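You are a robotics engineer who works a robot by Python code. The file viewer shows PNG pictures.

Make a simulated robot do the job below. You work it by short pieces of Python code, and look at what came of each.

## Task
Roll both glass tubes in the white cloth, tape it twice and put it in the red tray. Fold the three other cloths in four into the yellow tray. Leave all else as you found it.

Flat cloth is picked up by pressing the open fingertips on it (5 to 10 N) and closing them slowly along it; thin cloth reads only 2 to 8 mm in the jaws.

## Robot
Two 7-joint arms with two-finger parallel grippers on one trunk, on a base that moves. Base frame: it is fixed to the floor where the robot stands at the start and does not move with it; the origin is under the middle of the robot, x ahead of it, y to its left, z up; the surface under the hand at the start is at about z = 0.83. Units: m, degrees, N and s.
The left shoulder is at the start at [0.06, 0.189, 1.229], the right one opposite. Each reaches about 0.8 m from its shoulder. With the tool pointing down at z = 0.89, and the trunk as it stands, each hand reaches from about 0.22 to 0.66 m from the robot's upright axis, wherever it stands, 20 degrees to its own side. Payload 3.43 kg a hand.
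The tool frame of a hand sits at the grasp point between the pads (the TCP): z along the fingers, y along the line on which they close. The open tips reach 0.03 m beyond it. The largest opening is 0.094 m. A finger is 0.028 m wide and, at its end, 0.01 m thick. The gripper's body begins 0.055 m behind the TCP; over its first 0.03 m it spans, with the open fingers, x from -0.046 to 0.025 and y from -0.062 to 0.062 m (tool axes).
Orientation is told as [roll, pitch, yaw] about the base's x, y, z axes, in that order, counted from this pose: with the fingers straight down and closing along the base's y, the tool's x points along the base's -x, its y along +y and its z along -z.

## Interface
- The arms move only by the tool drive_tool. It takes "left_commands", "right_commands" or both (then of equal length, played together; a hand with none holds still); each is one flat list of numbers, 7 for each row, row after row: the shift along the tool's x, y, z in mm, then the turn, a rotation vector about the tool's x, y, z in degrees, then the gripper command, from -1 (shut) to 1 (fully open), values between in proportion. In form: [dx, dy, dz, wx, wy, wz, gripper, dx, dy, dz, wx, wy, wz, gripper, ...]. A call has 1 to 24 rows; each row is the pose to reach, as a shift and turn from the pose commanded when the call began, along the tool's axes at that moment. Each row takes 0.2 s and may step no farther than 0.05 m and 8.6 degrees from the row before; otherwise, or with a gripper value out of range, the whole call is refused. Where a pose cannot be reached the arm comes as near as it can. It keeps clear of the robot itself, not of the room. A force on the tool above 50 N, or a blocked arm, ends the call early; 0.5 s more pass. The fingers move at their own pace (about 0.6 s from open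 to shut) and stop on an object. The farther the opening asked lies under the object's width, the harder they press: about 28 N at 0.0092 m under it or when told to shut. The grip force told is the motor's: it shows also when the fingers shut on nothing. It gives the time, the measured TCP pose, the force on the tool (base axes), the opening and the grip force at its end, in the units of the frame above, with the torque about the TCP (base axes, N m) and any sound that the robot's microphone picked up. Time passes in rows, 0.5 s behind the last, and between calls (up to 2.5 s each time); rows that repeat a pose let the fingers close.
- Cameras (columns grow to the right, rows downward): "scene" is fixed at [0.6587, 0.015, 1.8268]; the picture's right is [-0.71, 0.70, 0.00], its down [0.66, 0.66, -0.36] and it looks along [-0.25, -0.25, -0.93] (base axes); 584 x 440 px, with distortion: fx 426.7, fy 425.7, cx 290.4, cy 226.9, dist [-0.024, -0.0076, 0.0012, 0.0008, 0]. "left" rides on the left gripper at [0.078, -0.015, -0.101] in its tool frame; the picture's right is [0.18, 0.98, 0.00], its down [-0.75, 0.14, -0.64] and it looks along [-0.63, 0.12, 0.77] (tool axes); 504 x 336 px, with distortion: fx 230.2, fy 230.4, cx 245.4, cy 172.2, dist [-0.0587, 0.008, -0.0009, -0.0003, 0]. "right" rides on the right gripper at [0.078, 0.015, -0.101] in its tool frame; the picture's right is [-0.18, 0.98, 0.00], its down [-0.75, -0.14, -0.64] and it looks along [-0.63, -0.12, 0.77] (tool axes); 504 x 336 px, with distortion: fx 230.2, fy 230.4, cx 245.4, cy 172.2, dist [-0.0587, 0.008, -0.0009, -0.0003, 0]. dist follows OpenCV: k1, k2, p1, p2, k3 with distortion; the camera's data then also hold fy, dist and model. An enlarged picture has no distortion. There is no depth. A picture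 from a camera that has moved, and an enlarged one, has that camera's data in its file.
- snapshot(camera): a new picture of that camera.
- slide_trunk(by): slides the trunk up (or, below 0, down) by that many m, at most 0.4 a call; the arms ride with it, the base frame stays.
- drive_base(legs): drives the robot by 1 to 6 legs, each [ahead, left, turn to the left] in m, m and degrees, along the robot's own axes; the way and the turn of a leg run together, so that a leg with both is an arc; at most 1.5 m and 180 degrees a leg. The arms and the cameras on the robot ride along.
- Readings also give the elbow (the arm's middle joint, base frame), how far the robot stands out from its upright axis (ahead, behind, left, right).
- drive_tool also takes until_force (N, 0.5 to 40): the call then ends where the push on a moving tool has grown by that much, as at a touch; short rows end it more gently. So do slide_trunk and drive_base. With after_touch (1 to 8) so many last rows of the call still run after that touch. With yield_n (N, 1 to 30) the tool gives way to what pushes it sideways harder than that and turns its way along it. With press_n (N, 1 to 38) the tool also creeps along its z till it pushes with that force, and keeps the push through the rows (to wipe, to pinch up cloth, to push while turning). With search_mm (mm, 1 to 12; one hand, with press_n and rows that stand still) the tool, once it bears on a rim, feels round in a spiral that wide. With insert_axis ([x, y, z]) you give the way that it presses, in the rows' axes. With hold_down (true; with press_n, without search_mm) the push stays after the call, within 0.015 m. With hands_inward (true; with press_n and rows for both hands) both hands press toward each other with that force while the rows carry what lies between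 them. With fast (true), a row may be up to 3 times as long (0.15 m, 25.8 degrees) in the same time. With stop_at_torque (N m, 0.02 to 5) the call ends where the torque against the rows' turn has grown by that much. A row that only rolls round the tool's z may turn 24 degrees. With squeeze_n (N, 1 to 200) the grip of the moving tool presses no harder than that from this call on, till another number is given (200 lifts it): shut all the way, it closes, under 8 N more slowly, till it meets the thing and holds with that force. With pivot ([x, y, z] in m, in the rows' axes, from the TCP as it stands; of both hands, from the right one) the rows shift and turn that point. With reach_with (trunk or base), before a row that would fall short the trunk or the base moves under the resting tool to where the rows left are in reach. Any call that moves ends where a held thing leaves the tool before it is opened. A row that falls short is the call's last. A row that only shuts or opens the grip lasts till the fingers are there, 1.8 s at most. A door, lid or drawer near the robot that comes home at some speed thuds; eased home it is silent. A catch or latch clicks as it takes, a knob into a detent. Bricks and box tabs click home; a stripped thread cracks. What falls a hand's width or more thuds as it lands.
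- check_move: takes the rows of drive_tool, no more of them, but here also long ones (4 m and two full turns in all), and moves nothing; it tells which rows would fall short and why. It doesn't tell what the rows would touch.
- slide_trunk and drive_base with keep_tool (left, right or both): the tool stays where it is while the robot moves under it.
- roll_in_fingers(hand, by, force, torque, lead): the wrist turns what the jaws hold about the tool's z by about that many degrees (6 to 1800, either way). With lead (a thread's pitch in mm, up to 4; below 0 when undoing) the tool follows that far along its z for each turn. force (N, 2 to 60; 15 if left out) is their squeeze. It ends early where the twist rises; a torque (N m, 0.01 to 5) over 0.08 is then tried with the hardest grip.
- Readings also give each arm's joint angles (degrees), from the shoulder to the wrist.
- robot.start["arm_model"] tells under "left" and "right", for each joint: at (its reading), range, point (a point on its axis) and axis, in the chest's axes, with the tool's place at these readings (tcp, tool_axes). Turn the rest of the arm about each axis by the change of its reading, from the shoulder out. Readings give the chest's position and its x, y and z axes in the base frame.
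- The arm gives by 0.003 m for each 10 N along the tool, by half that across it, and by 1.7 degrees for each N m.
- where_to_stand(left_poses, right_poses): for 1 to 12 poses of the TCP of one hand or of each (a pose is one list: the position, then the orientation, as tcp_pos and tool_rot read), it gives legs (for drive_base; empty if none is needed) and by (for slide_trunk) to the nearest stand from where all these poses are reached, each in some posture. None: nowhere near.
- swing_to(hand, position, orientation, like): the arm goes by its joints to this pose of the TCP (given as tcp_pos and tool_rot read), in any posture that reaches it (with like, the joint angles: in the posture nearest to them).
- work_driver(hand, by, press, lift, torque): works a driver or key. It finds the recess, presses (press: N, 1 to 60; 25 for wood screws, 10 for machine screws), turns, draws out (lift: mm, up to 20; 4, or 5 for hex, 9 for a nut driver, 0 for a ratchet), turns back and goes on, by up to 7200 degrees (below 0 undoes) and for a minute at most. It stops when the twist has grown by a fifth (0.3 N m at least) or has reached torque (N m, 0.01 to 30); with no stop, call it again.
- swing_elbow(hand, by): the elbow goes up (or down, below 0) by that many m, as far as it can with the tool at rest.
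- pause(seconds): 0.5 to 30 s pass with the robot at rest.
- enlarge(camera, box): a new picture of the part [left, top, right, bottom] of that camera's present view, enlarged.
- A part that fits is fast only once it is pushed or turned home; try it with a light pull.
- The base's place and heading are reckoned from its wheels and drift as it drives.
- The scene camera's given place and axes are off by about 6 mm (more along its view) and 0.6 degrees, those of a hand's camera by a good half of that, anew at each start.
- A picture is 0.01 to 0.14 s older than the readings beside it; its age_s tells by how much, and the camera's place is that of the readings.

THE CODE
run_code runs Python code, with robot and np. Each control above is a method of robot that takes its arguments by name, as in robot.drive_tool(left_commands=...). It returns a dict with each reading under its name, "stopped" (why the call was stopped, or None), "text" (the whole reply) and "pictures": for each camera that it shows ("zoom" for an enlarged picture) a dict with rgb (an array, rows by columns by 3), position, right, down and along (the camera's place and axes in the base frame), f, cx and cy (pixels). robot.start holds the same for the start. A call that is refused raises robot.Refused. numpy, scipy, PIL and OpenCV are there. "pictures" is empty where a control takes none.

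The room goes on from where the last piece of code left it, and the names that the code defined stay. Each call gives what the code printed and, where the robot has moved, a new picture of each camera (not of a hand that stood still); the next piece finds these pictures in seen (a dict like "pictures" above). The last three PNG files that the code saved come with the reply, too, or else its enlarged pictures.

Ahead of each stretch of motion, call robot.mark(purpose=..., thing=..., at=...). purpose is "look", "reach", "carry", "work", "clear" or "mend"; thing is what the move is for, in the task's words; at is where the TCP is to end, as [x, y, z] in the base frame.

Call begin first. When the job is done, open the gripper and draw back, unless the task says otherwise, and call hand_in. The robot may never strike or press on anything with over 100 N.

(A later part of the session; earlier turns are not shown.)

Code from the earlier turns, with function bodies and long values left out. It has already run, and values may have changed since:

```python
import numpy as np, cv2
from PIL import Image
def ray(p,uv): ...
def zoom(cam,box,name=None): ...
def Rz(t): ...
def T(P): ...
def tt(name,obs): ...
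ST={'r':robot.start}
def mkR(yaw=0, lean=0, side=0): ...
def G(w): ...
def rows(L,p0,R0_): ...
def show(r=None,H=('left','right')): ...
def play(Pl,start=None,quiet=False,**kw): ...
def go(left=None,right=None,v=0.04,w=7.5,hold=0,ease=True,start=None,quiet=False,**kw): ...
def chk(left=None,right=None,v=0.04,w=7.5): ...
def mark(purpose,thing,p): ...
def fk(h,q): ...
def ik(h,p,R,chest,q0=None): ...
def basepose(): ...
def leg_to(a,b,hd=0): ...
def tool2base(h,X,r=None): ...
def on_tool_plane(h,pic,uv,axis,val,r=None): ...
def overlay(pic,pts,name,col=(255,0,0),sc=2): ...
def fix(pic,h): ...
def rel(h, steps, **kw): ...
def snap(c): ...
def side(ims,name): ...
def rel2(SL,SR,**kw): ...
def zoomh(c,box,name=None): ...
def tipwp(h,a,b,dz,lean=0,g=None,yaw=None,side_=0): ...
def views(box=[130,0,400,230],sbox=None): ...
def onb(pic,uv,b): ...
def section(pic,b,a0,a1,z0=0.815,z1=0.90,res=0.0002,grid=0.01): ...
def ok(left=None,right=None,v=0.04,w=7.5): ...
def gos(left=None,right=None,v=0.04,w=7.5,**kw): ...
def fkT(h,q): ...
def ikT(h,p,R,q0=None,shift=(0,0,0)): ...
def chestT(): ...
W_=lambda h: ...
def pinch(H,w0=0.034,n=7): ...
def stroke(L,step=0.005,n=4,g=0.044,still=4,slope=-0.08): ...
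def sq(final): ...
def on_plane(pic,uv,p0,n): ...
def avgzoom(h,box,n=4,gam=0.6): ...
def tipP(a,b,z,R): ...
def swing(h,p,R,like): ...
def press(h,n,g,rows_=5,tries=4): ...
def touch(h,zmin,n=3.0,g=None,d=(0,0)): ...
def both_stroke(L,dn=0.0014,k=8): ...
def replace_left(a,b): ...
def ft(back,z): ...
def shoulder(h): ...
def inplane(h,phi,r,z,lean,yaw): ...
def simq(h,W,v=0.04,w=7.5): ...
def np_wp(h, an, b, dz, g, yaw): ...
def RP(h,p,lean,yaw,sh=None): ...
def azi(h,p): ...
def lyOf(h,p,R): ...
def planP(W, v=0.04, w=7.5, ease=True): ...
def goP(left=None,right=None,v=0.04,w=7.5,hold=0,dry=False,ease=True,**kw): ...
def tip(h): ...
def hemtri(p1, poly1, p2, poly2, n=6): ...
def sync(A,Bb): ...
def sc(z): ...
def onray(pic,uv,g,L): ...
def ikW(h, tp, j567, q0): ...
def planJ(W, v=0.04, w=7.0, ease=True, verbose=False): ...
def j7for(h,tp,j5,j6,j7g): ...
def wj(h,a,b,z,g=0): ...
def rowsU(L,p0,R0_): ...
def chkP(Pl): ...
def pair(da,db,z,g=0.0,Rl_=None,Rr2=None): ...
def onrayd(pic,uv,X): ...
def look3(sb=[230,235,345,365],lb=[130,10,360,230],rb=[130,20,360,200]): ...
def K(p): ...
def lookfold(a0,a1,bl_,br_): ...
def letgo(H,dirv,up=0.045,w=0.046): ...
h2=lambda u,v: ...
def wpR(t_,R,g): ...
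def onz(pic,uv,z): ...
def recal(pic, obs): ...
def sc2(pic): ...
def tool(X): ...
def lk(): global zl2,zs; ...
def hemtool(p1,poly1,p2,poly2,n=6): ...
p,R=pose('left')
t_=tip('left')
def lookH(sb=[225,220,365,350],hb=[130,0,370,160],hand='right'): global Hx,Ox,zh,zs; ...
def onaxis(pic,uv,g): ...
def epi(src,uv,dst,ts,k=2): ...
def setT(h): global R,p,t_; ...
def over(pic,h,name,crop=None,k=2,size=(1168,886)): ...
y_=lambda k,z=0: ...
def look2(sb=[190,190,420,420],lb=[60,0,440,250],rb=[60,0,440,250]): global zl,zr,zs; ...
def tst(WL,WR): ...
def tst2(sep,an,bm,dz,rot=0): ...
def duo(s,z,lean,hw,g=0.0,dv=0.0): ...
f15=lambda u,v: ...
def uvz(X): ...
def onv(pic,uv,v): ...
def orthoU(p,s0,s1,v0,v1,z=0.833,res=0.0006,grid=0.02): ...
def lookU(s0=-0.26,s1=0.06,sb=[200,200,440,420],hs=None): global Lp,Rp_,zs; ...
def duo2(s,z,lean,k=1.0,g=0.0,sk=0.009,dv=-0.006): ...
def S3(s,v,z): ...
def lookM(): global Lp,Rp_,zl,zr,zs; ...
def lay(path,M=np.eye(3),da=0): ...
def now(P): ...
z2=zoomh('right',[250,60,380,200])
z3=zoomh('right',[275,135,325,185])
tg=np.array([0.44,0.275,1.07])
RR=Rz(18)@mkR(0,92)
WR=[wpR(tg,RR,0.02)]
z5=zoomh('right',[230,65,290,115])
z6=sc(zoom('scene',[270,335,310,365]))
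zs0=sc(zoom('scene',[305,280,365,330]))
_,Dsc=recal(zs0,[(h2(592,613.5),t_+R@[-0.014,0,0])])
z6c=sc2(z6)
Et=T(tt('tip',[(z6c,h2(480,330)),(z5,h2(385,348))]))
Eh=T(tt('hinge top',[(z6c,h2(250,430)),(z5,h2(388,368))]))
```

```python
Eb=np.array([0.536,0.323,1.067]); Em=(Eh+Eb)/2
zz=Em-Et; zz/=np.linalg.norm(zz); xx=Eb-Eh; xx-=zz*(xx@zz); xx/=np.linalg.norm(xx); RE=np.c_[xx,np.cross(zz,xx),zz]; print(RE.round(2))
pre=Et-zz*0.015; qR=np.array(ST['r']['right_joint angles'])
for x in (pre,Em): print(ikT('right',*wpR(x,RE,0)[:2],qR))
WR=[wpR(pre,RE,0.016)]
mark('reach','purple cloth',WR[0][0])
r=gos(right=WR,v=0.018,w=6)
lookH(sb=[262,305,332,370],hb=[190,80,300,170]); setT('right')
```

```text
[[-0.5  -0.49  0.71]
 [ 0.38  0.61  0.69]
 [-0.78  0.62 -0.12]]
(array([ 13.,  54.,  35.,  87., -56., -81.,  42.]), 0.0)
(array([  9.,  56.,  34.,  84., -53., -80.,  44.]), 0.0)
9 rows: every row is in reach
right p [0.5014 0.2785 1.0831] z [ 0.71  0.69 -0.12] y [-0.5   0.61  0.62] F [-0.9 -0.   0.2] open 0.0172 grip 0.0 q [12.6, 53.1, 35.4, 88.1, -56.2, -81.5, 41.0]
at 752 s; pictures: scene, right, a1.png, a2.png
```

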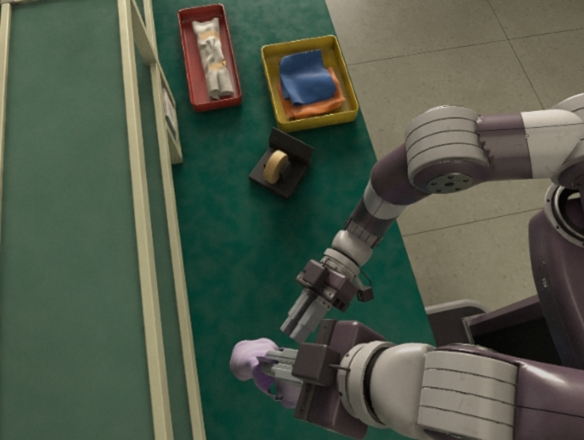

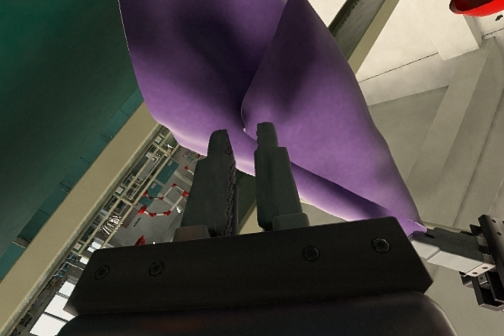

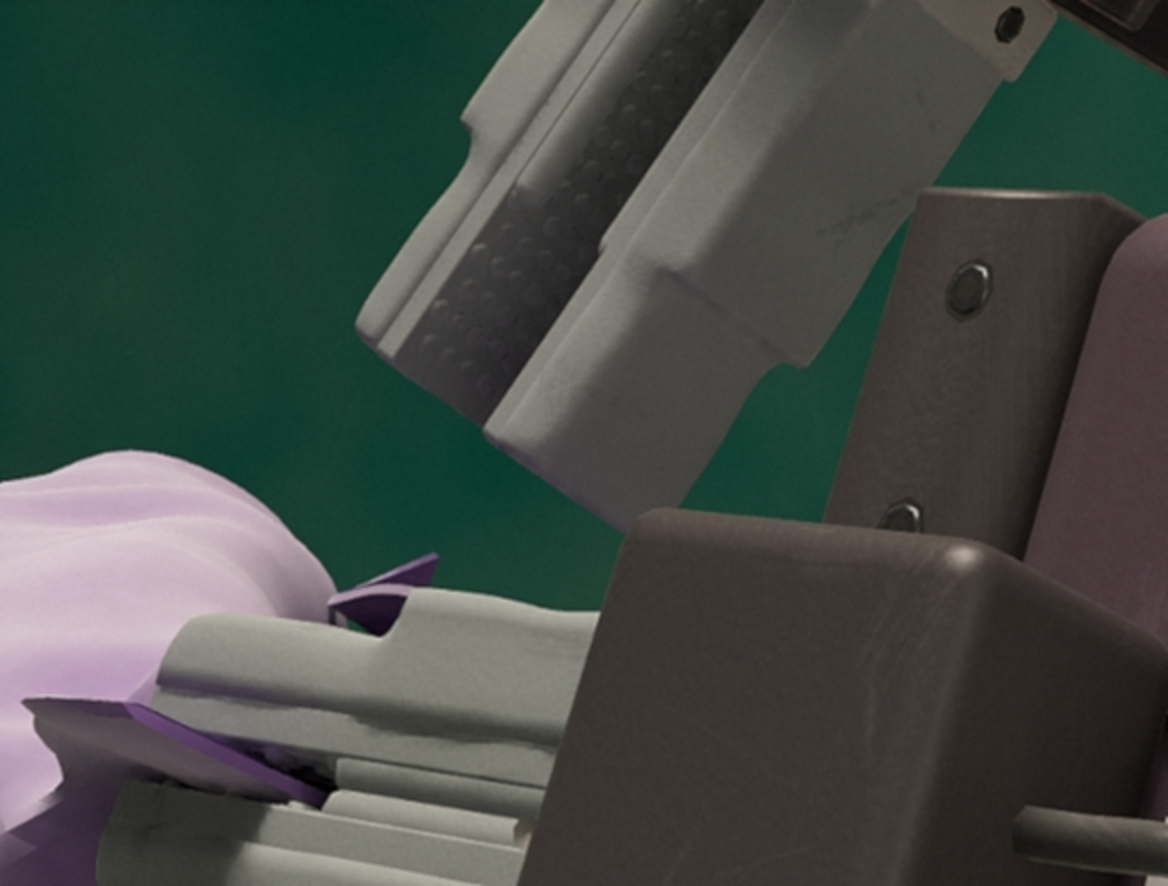

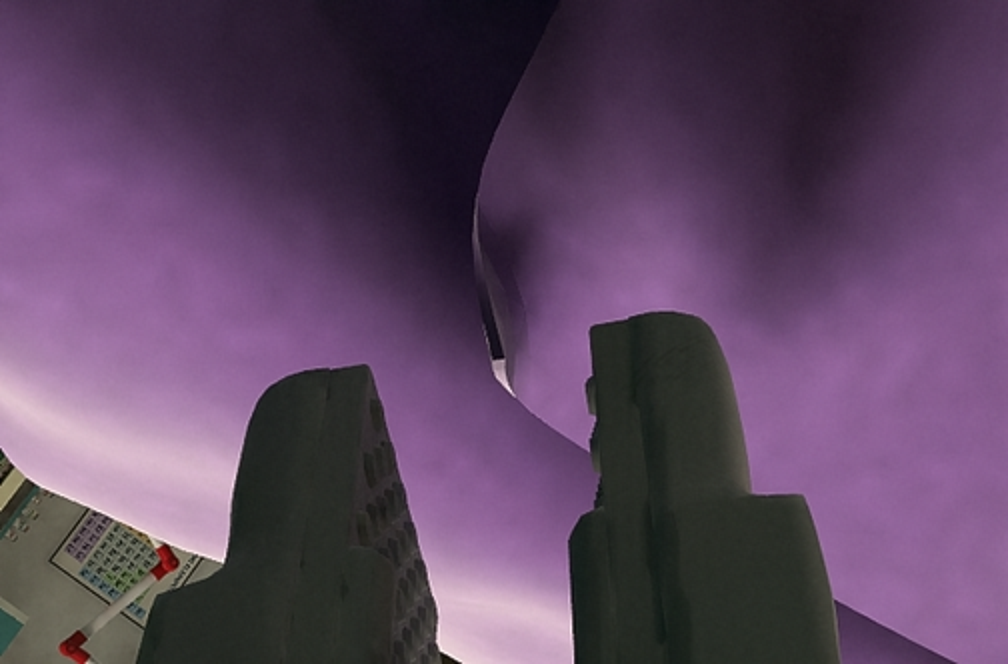

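```python
zs0=sc(zoom('scene',[262,305,332,370])); _,Dsc=recal(zs0,[(h2(439,394.5),t_+R@[-0.014,0,0])]); print(Dsc); zs=sc2(zs0)
Et=T(tt('tip',[(zs,h2(436,556)),(zh,h2(498,358))])); print(tool(Et))
Eh=T(tt('hinge',[(zs,h2(331,602)),(zh,h2(510,392))])); print(tool(Eh))
e=tool(Et)/1000
d=np.array([e[0],e[1],e[2]+0.0135]); print(d)
mark('reach','purple cloth',p+R@d)
r=rel('right',[(R@(d*[0.7,0.7,0.3]),0.015),(R@(d*[1,1,0.7]),0.014),(R@d,0.014)])
lookH(sb=[262,315,332,380],hb=[190,100,300,190]); setT('right')
```

```text
[ 0.0021  0.0077 -0.001 ]
tip [0.5342 0.3107 1.0766] [array([-2.1, -3.5]), array([ 2.9, -4.3])]
[ 1.  -0.5 16.4]
hinge [0.548  0.3141 1.083 ] [array([-1.9, -3.3]), array([ 2.4, -3.7])]
[-9.6 -1.3 27.9]
[ 0.001  -0.0005  0.0299]
right p [0.5221 0.2998 1.0786] z [ 0.71  0.69 -0.12] y [-0.5   0.61  0.62] F [-1.  -0.1  0.2] open 0.0143 grip 0.0 q [8.6, 55.6, 33.6, 84.6, -52.7, -79.5, 43.4]
at 754 s; pictures: scene, right, a1.png, a2.png
```

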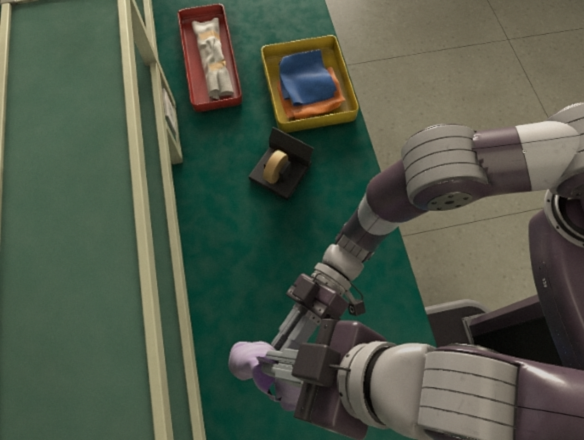

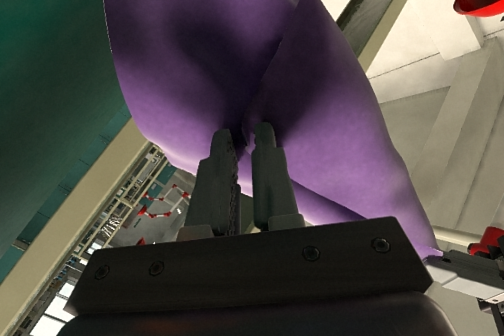

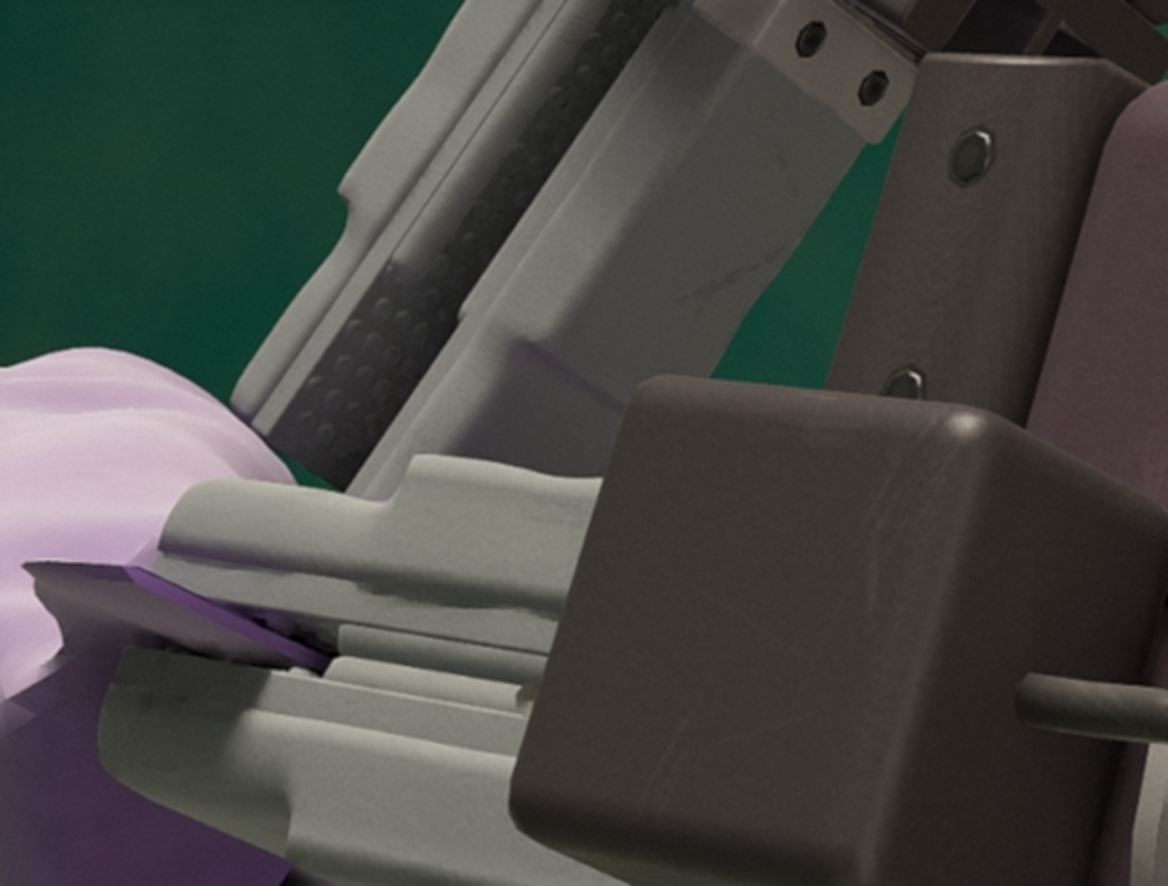

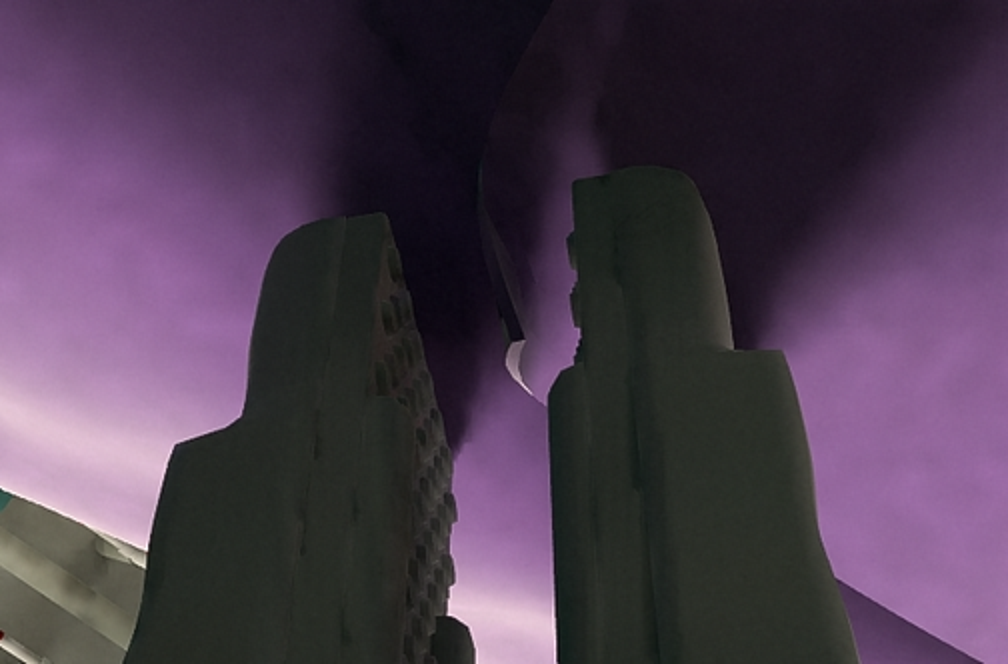

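```python
o=T(zh['position'])
for nm,uv in [('tip',(517,342)),('hinge top',(530,396)),('hinge bottom',(481,195))]:
    d=T(ray(zh,h2(*uv))[0]); print(nm,[tool(o+d*s).tolist() for s in np.arange(0.14,0.171,0.005)])
Image.fromarray(np.clip(zh['rgb'].astype(float)**0.6*255**0.4,0,255).astype(np.uint8)).resize((1008,664)).save('a2.png')
```

```text
tip [[3.4, 1.1, -12.8], [0.7, 0.6, -8.6], [-2.1, 0.1, -4.5], [-4.8, -0.4, -0.3], [-7.5, -0.8, 3.9], [-10.2, -1.3, 8.0], [-12.9, -1.8, 12.2]]
hinge top [[-0.4, 1.5, -15.3], [-3.3, 1.0, -11.3], [-6.1, 0.6, -7.2], [-9.0, 0.1, -3.1], [-11.8, -0.4, 1.0], [-14.7, -0.9, 5.1], [-17.5, -1.3, 9.1]]
hinge bottom [[14.0, 0.1, -6.7], [11.6, -0.4, -2.3], [9.3, -0.9, 2.1], [6.9, -1.5, 6.5], [4.6, -2.0, 10.9], [2.3, -2.5, 15.3], [-0.1, -3.0, 19.6]]
at 754 s; pictures: a2.png
```

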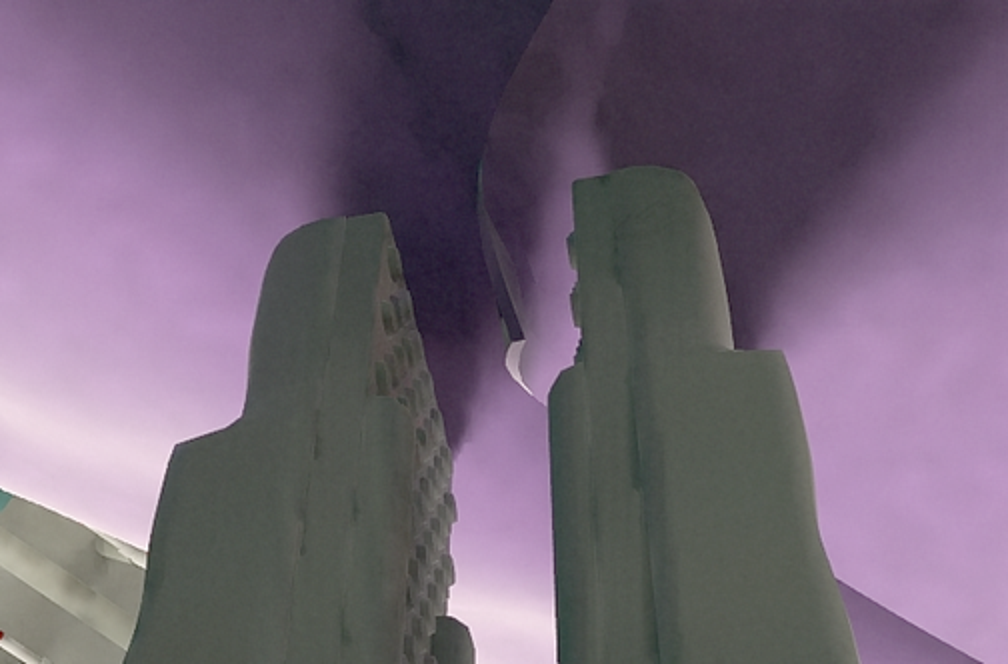

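```python
mark('reach','purple cloth',p+R[:,2]*0.003)
y_=lambda k,z=0:R@np.array([0,k,z])
r=rel('right',[(y_(0,0.001),0.008),(y_(0,0.003),0.002),(y_(0,0.003),0.0),(y_(0,0.003),0.0)])
lookH(sb=[262,315,332,380],hb=[190,80,300,170]); setT('right')
```

```text
right p [0.5244 0.3017 1.0781] z [ 0.71  0.69 -0.11] y [-0.5   0.61  0.62] F [-1.  -0.2  0.2] open 0.0013 grip 23.5 q [8.2, 56.0, 33.4, 84.0, -52.3, -79.6, 43.7]
at 756 s; pictures: scene, right, a1.png, a2.png
```

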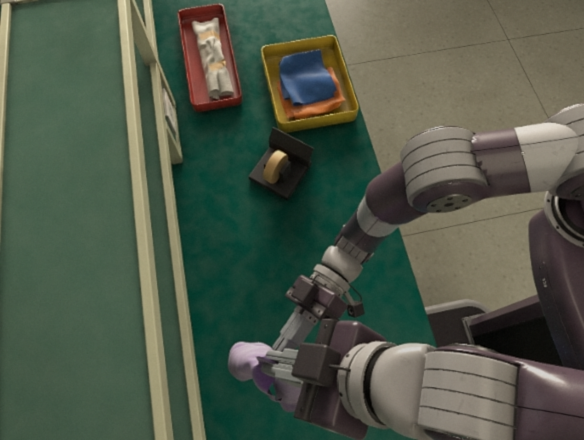

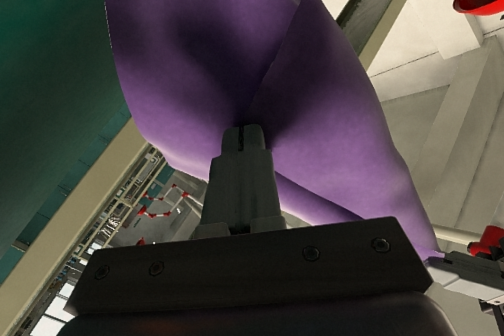

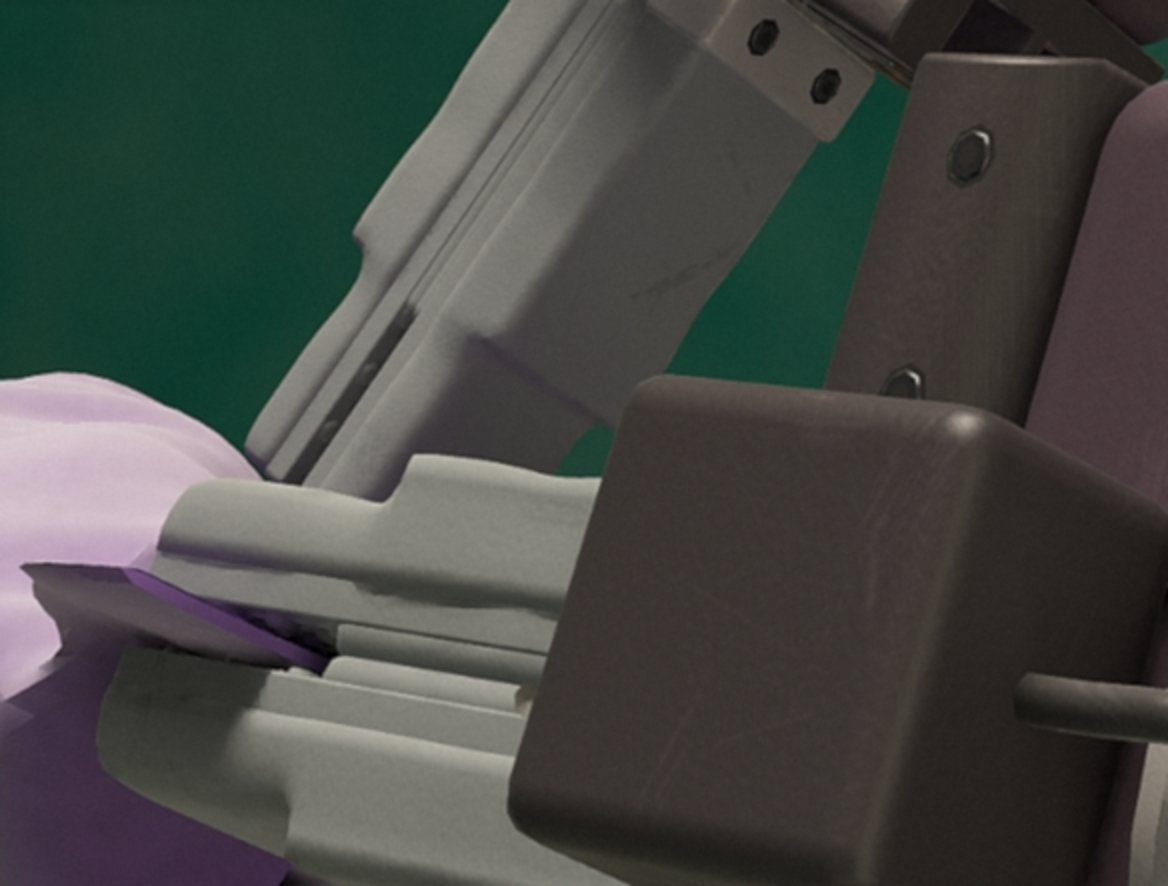

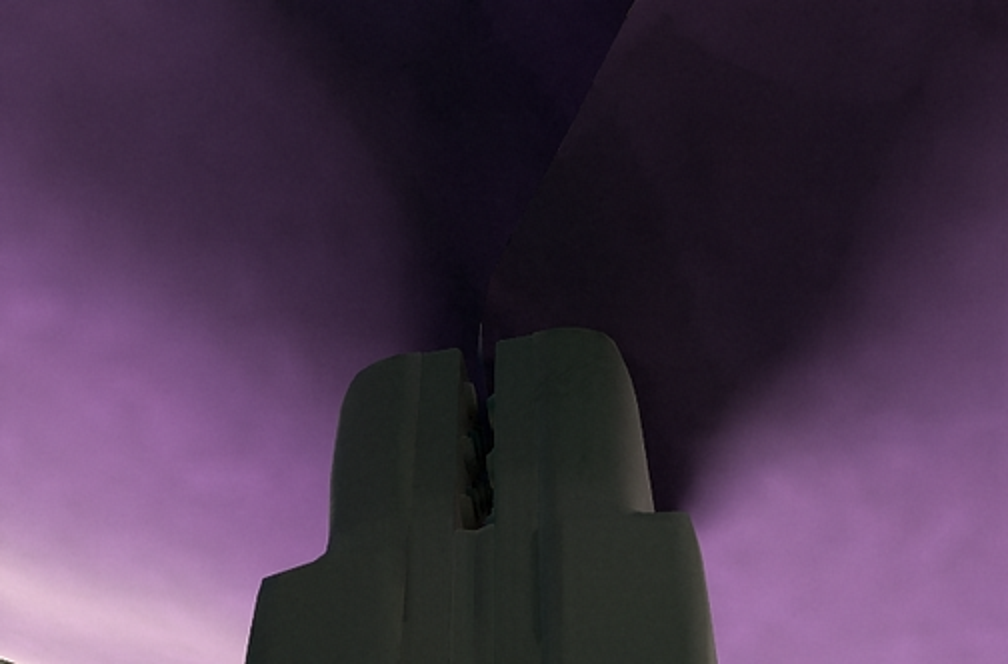

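```python
WR=[(np.array([0.52,0.255,1.115]),76,62,0),(np.array([0.53,0.19,1.19]),50,72,0),(np.array([0.535,0.165,1.235]),25,80,0)]
WL=[(np.array([0.55,0.36,1.315]),38,-36,0),(np.array([0.545,0.385,1.28]),30,-55,0),(np.array([0.54,0.395,1.25]),22,-72,0)]
Pl=goP(left=WL,right=WR,v=0.018,w=6,dry=True)
print(np.round([np.linalg.norm((a[0]+a[1][:,2]*0.03)-(b[0]+b[1][:,2]*0.03)) for a,b in zip(Pl['left'],Pl['right'])],3))
```

```text
28 rows: every row is in reach
[0.253 0.253 0.253 0.252 0.252 0.251 0.25  0.248 0.247 0.245 0.243 0.241 0.238 0.236 0.233 0.23  0.226 0.221 0.216 0.214 0.213 0.214 0.215 0.218
 0.222 0.226 0.229 0.231]
at 756 s; pictures: scene
```

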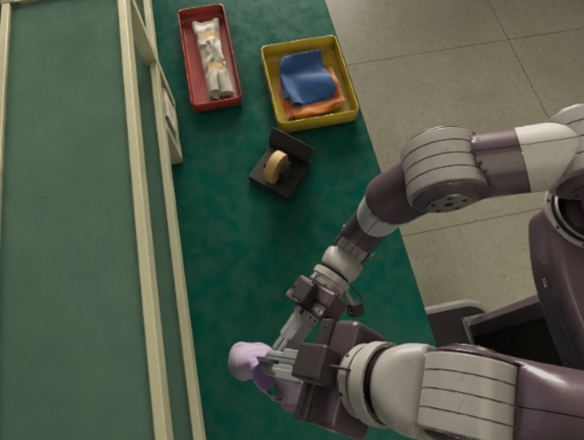

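```python
WR=[(np.array([0.52,0.262,1.125]),76,62,0),(np.array([0.53,0.19,1.195]),52,70,0),(np.array([0.535,0.165,1.24]),28,76,0)]
WL=[(np.array([0.55,0.36,1.305]),40,-24,0),(np.array([0.545,0.385,1.275]),40,-8,0),(np.array([0.54,0.395,1.25]),40,8,0)]
Pl=goP(left=WL,right=WR,v=0.022,w=7,dry=True)
print(np.round([np.linalg.norm((a[0]+a[1][:,2]*0.03)-(b[0]+b[1][:,2]*0.03)) for a,b in zip(Pl['left'],Pl['right'])],3))
mark('work','purple cloth',WR[-1][0])
r=play(Pl); robot.pause(seconds=0.8)
look2(sb=[200,200,400,440],lb=[20,0,400,250],rb=[100,0,480,250])
```

```text
23 rows: every row is in reach
[0.253 0.253 0.252 0.251 0.249 0.246 0.243 0.24  0.236 0.231 0.226 0.22  0.214 0.207 0.201 0.2   0.202 0.207 0.212 0.218 0.223 0.228 0.23 ]
left p [0.5216 0.402  1.2722] z [ 0.61 -0.22 -0.76] y [-0.04  0.95 -0.3 ] F [-0.4  0.2  0.1] open 0.0029 grip 13.5 q [-20.7, 20.8, 11.6, 97.2, 0.7, 10.2, 27.4]
right p [0.5205 0.1666 1.2669] z [ 0.47 -0.03 -0.88] y [-0.85  0.23 -0.47] F [-0.7 -0.1 -0.1] open 0.0013 grip 23.4 q [5.4, 18.1, 12.7, 95.5, 0.4, 25.2, -81.0]
at 762 s; pictures: scene, right, left, a2.png, a1.png
```

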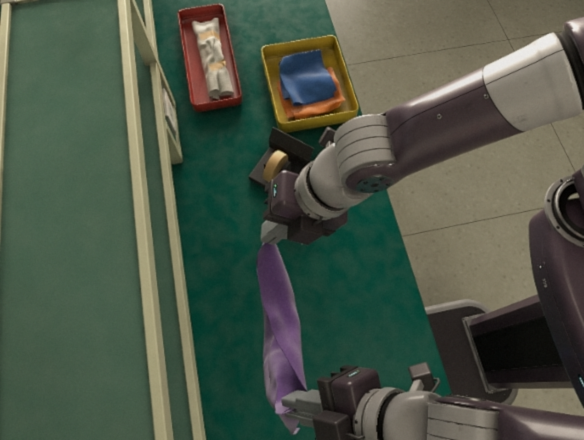

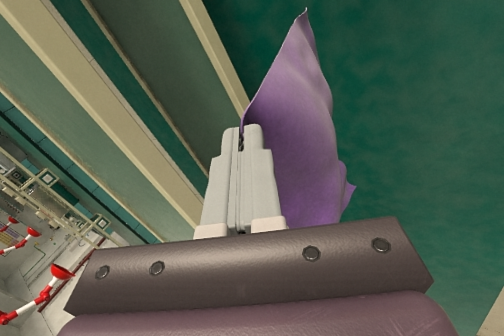

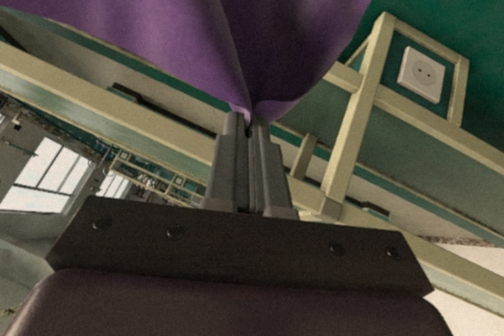

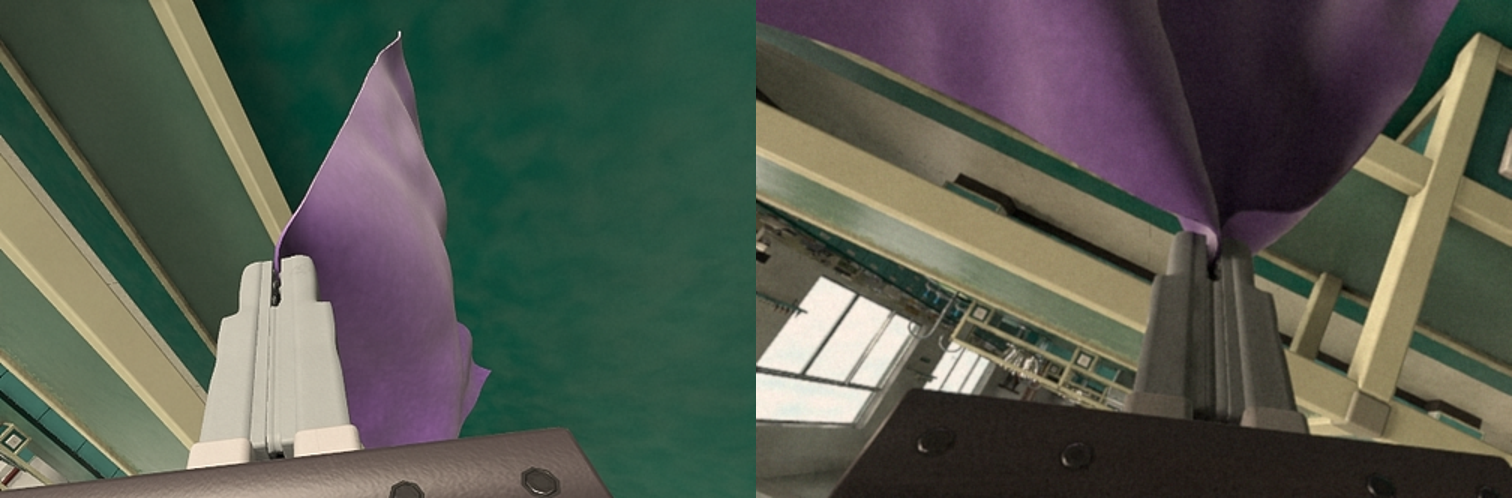

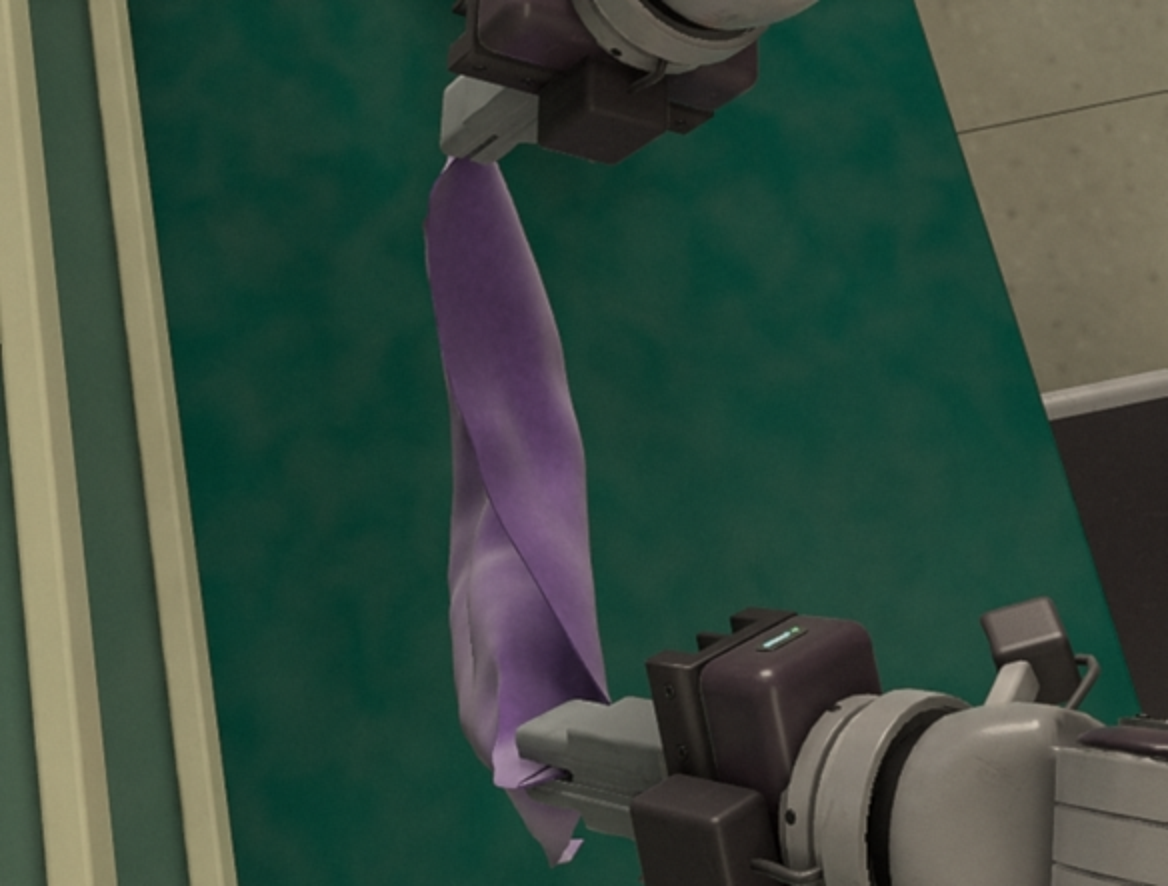

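```python
WR=[(np.array([0.535,0.19,1.28]),42,35,0),(np.array([0.54,0.21,1.305]),58,-10,0)]
WL=[(np.array([0.57,0.375,1.165]),42,10,0),(np.array([0.58,0.31,1.095]),45,10,0)]
Pl=goP(left=WL,right=WR,v=0.026,w=7,dry=True)
dd=[np.linalg.norm((a[0]+a[1][:,2]*0.03)-(b[0]+b[1][:,2]*0.03)) for a,b in zip(Pl['left'],Pl['right'])]; print(np.round(dd,3))
assert max(dd)<0.245
mark('carry','purple cloth',WR[-1][0])
r=play(Pl)
WL=[(np.array([0.525,0.355,1.11]),52,-10,0.024),(np.array([0.40,0.29,1.08]),68,-30,0.024)]
mark('clear','purple cloth',WL[-1][0])
rel('left',[([0,0,0],0.012),([0,0,0],0.024)])
r=goP(left=WL,v=0.03)
robot.pause(seconds=1.2)
lookH(sb=[220,220,400,370],hb=[100,0,370,180],hand='left')
```

```text
15 rows: every row is in reach
[0.227 0.223 0.221 0.219 0.218 0.219 0.22  0.222 0.224 0.226 0.228 0.23  0.232 0.235 0.236]
left p [0.5612 0.3173 1.1183] z [ 0.64 -0.31 -0.71] y [-0.02  0.91 -0.42] F [-0.2 -1.8  5.3] open 0.0029 grip 13.0 q [-27.0, 45.6, 17.7, 80.7, 0.4, -9.4, 35.7]
right p [0.5154 0.21   1.3196] z [ 0.84  0.   -0.54] y [0.09 0.99 0.15] F [-0.4  1.8 -4.9] open 0.0013 grip 23.5 q [0.1, 1.2, 24.0, 110.1, 1.9, -12.9, 8.3]
left p [0.5609 0.3179 1.118 ] z [ 0.64 -0.31 -0.71] y [-0.02  0.91 -0.42] F [-0.   0.6  0.5] open 0.024 grip 0.0 q [-26.8, 45.6, 17.8, 80.8, -1.3, -9.5, 37.4]
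9 rows: every row is in reach
left p [0.3775 0.3088 1.0895] z [ 0.73 -0.57 -0.38] y [ 0.57  0.81 -0.12] F [-0.1  0.4  0.3] open 0.024 grip 0.1 q [-38.0, 33.4, 45.5, 105.9, -0.5, -72.6, 7.3]
at 771 s; pictures: scene, right, left, a1.png, a2.png
```

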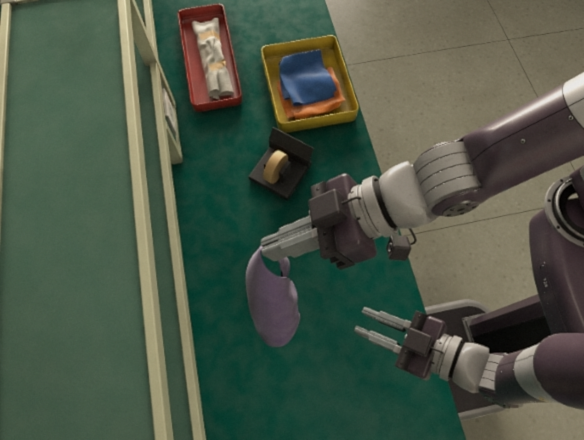

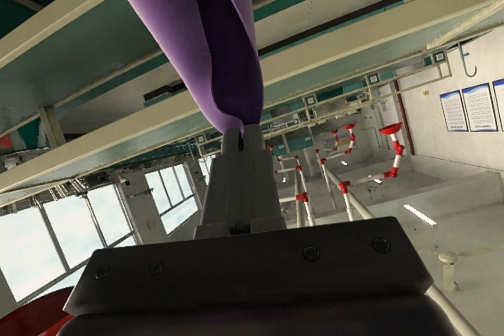

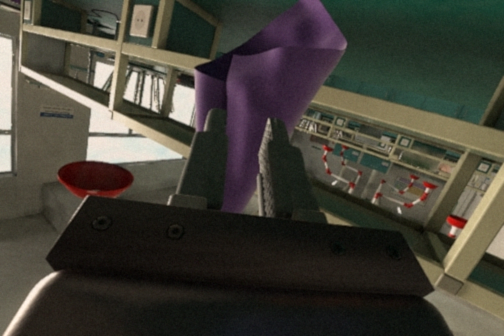

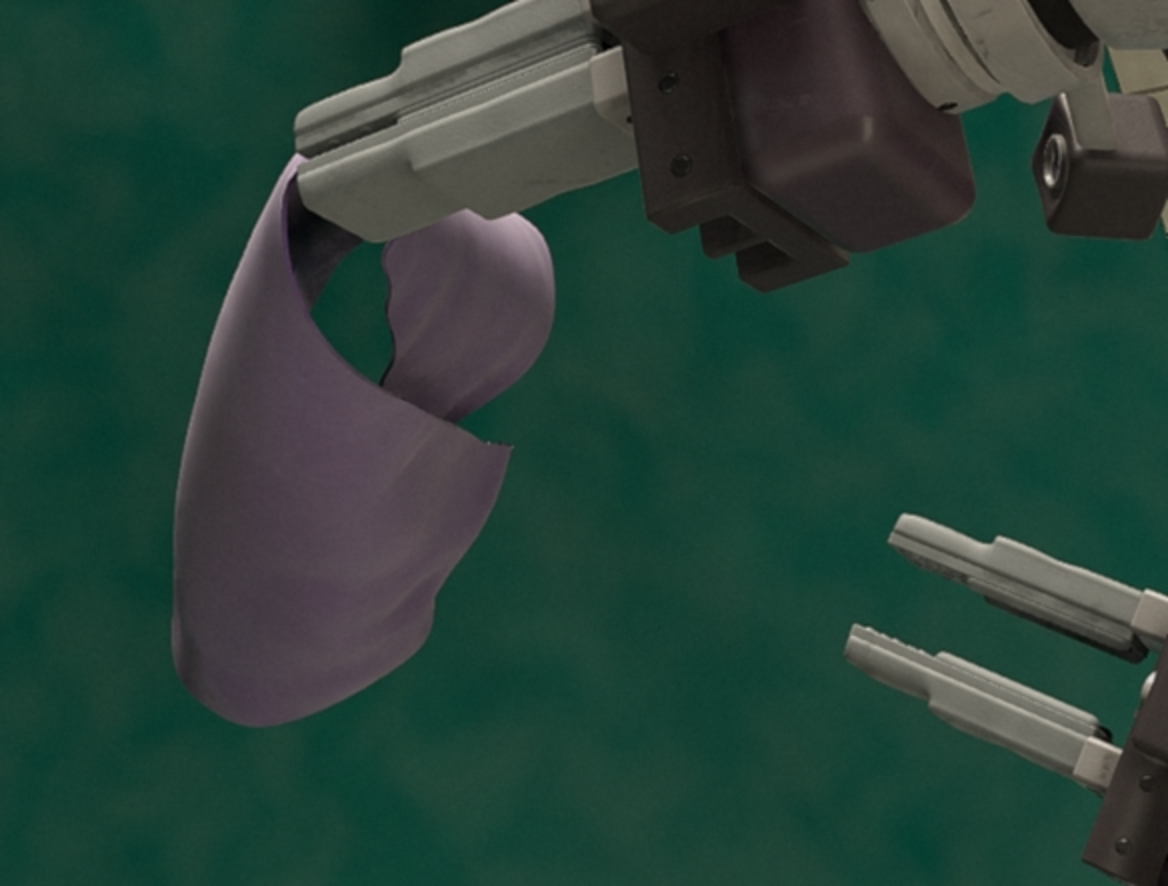

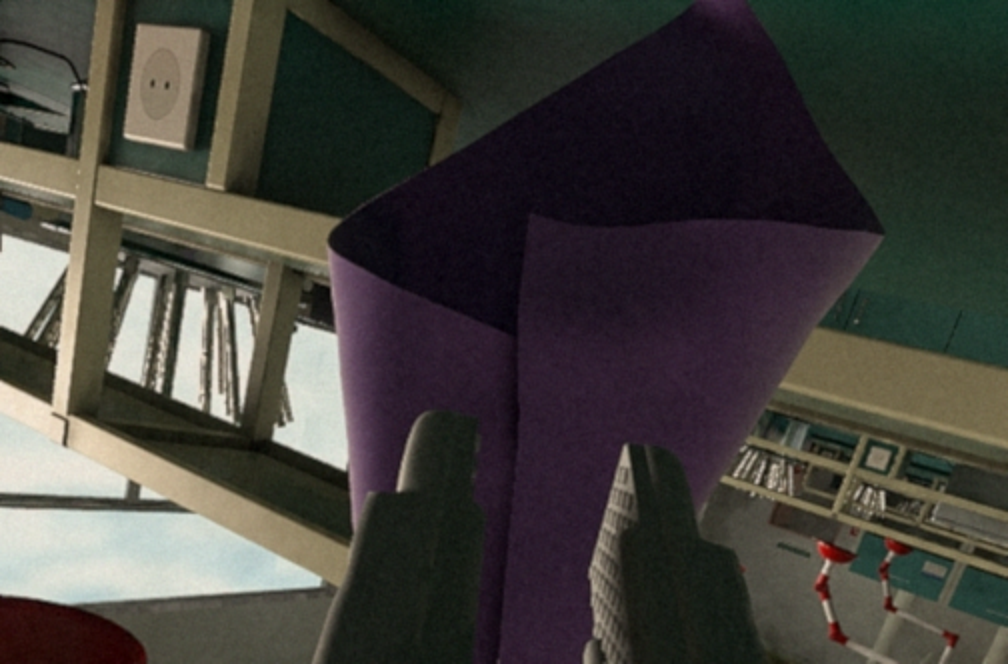

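```python
WR=[(np.array([0.54,0.21,1.305]),26,-18,0)]
mark('work','purple cloth',WR[-1][0])
r=goP(right=WR,v=0.025,w=5)
robot.pause(seconds=1.5)
lookH(sb=[230,230,400,380],hb=[100,0,370,180],hand='left')
```

```text
8 rows: every row is in reach
right p [0.5261 0.2098 1.3327] z [ 0.44 -0.   -0.9 ] y [0.28 0.95 0.14] F [-0.9 -0.6  0.1] open 0.0013 grip 23.9 q [0.2, 17.2, 8.9, 86.7, -0.6, 41.0, 19.2]
at 776 s; pictures: scene, right, a1.png, a2.png
```

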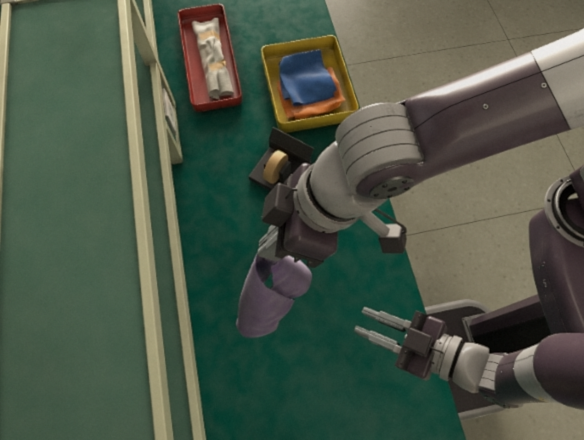

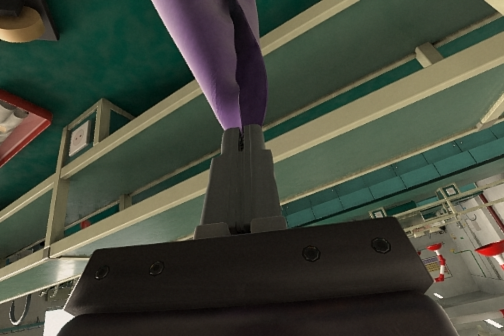

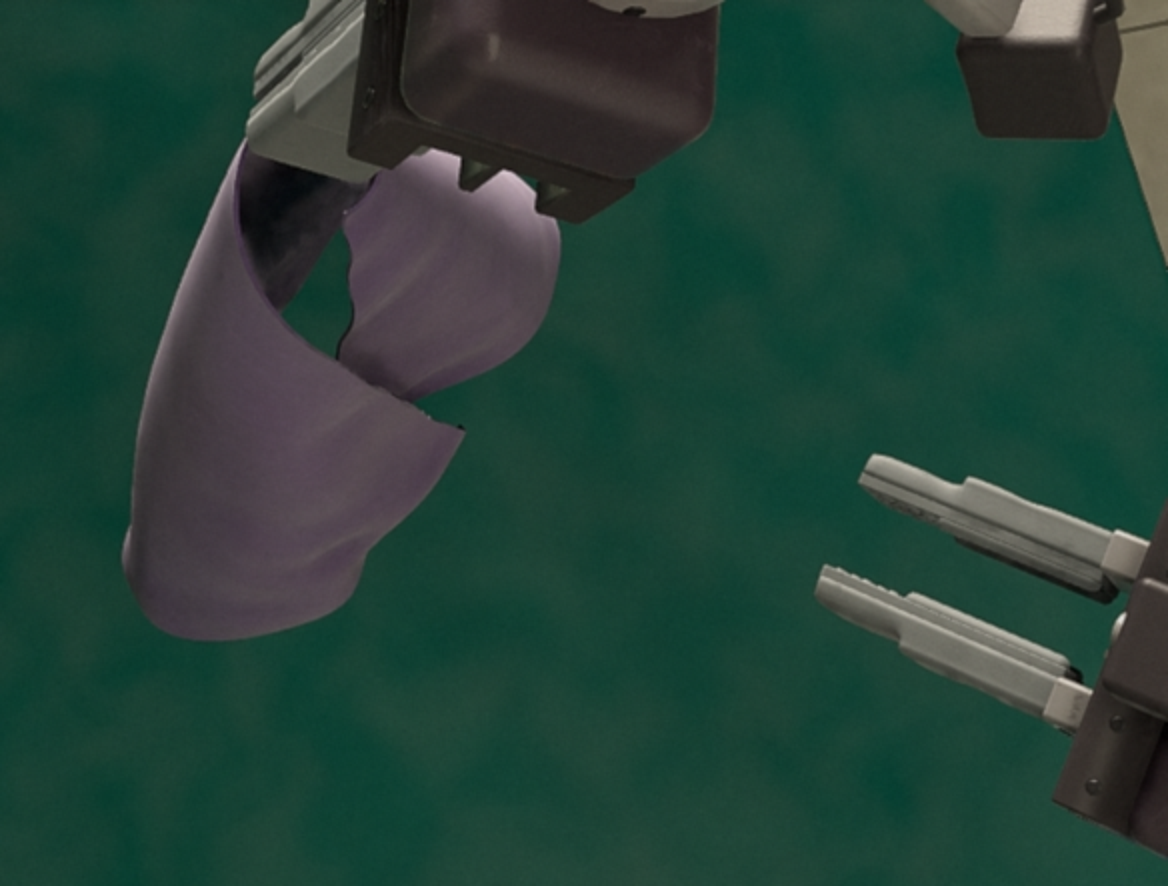

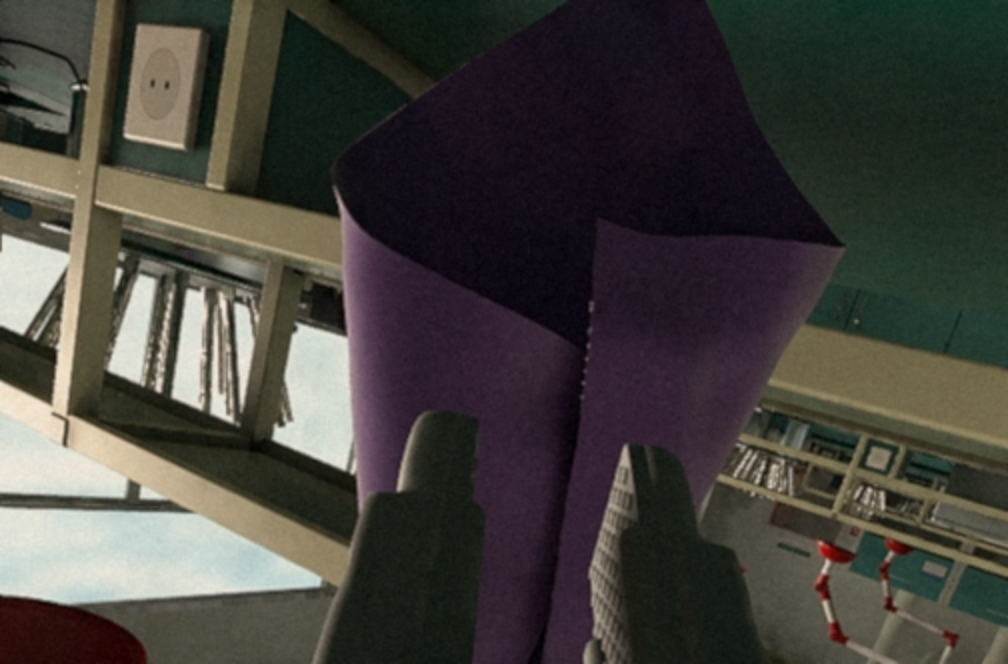

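```python
WR=[(np.array([0.545,0.21,1.315]),24,-70,0)]
mark('work','purple cloth',WR[-1][0])
r=goP(right=WR,v=0.025,w=6)
robot.pause(seconds=1.5)
lookH(sb=[230,230,400,380],hb=[100,0,370,180],hand='left'); setT('left')
```

```text
10 rows: every row is in reach
right p [0.5337 0.2096 1.3421] z [ 0.41 -0.   -0.91] y [0.86 0.34 0.38] F [-0.5 -0.1  0. ] open 0.0013 grip 23.5 q [0.2, 20.2, 7.1, 81.7, -0.5, 47.1, 71.1]
at 781 s; pictures: scene, right, a1.png, a2.png
```

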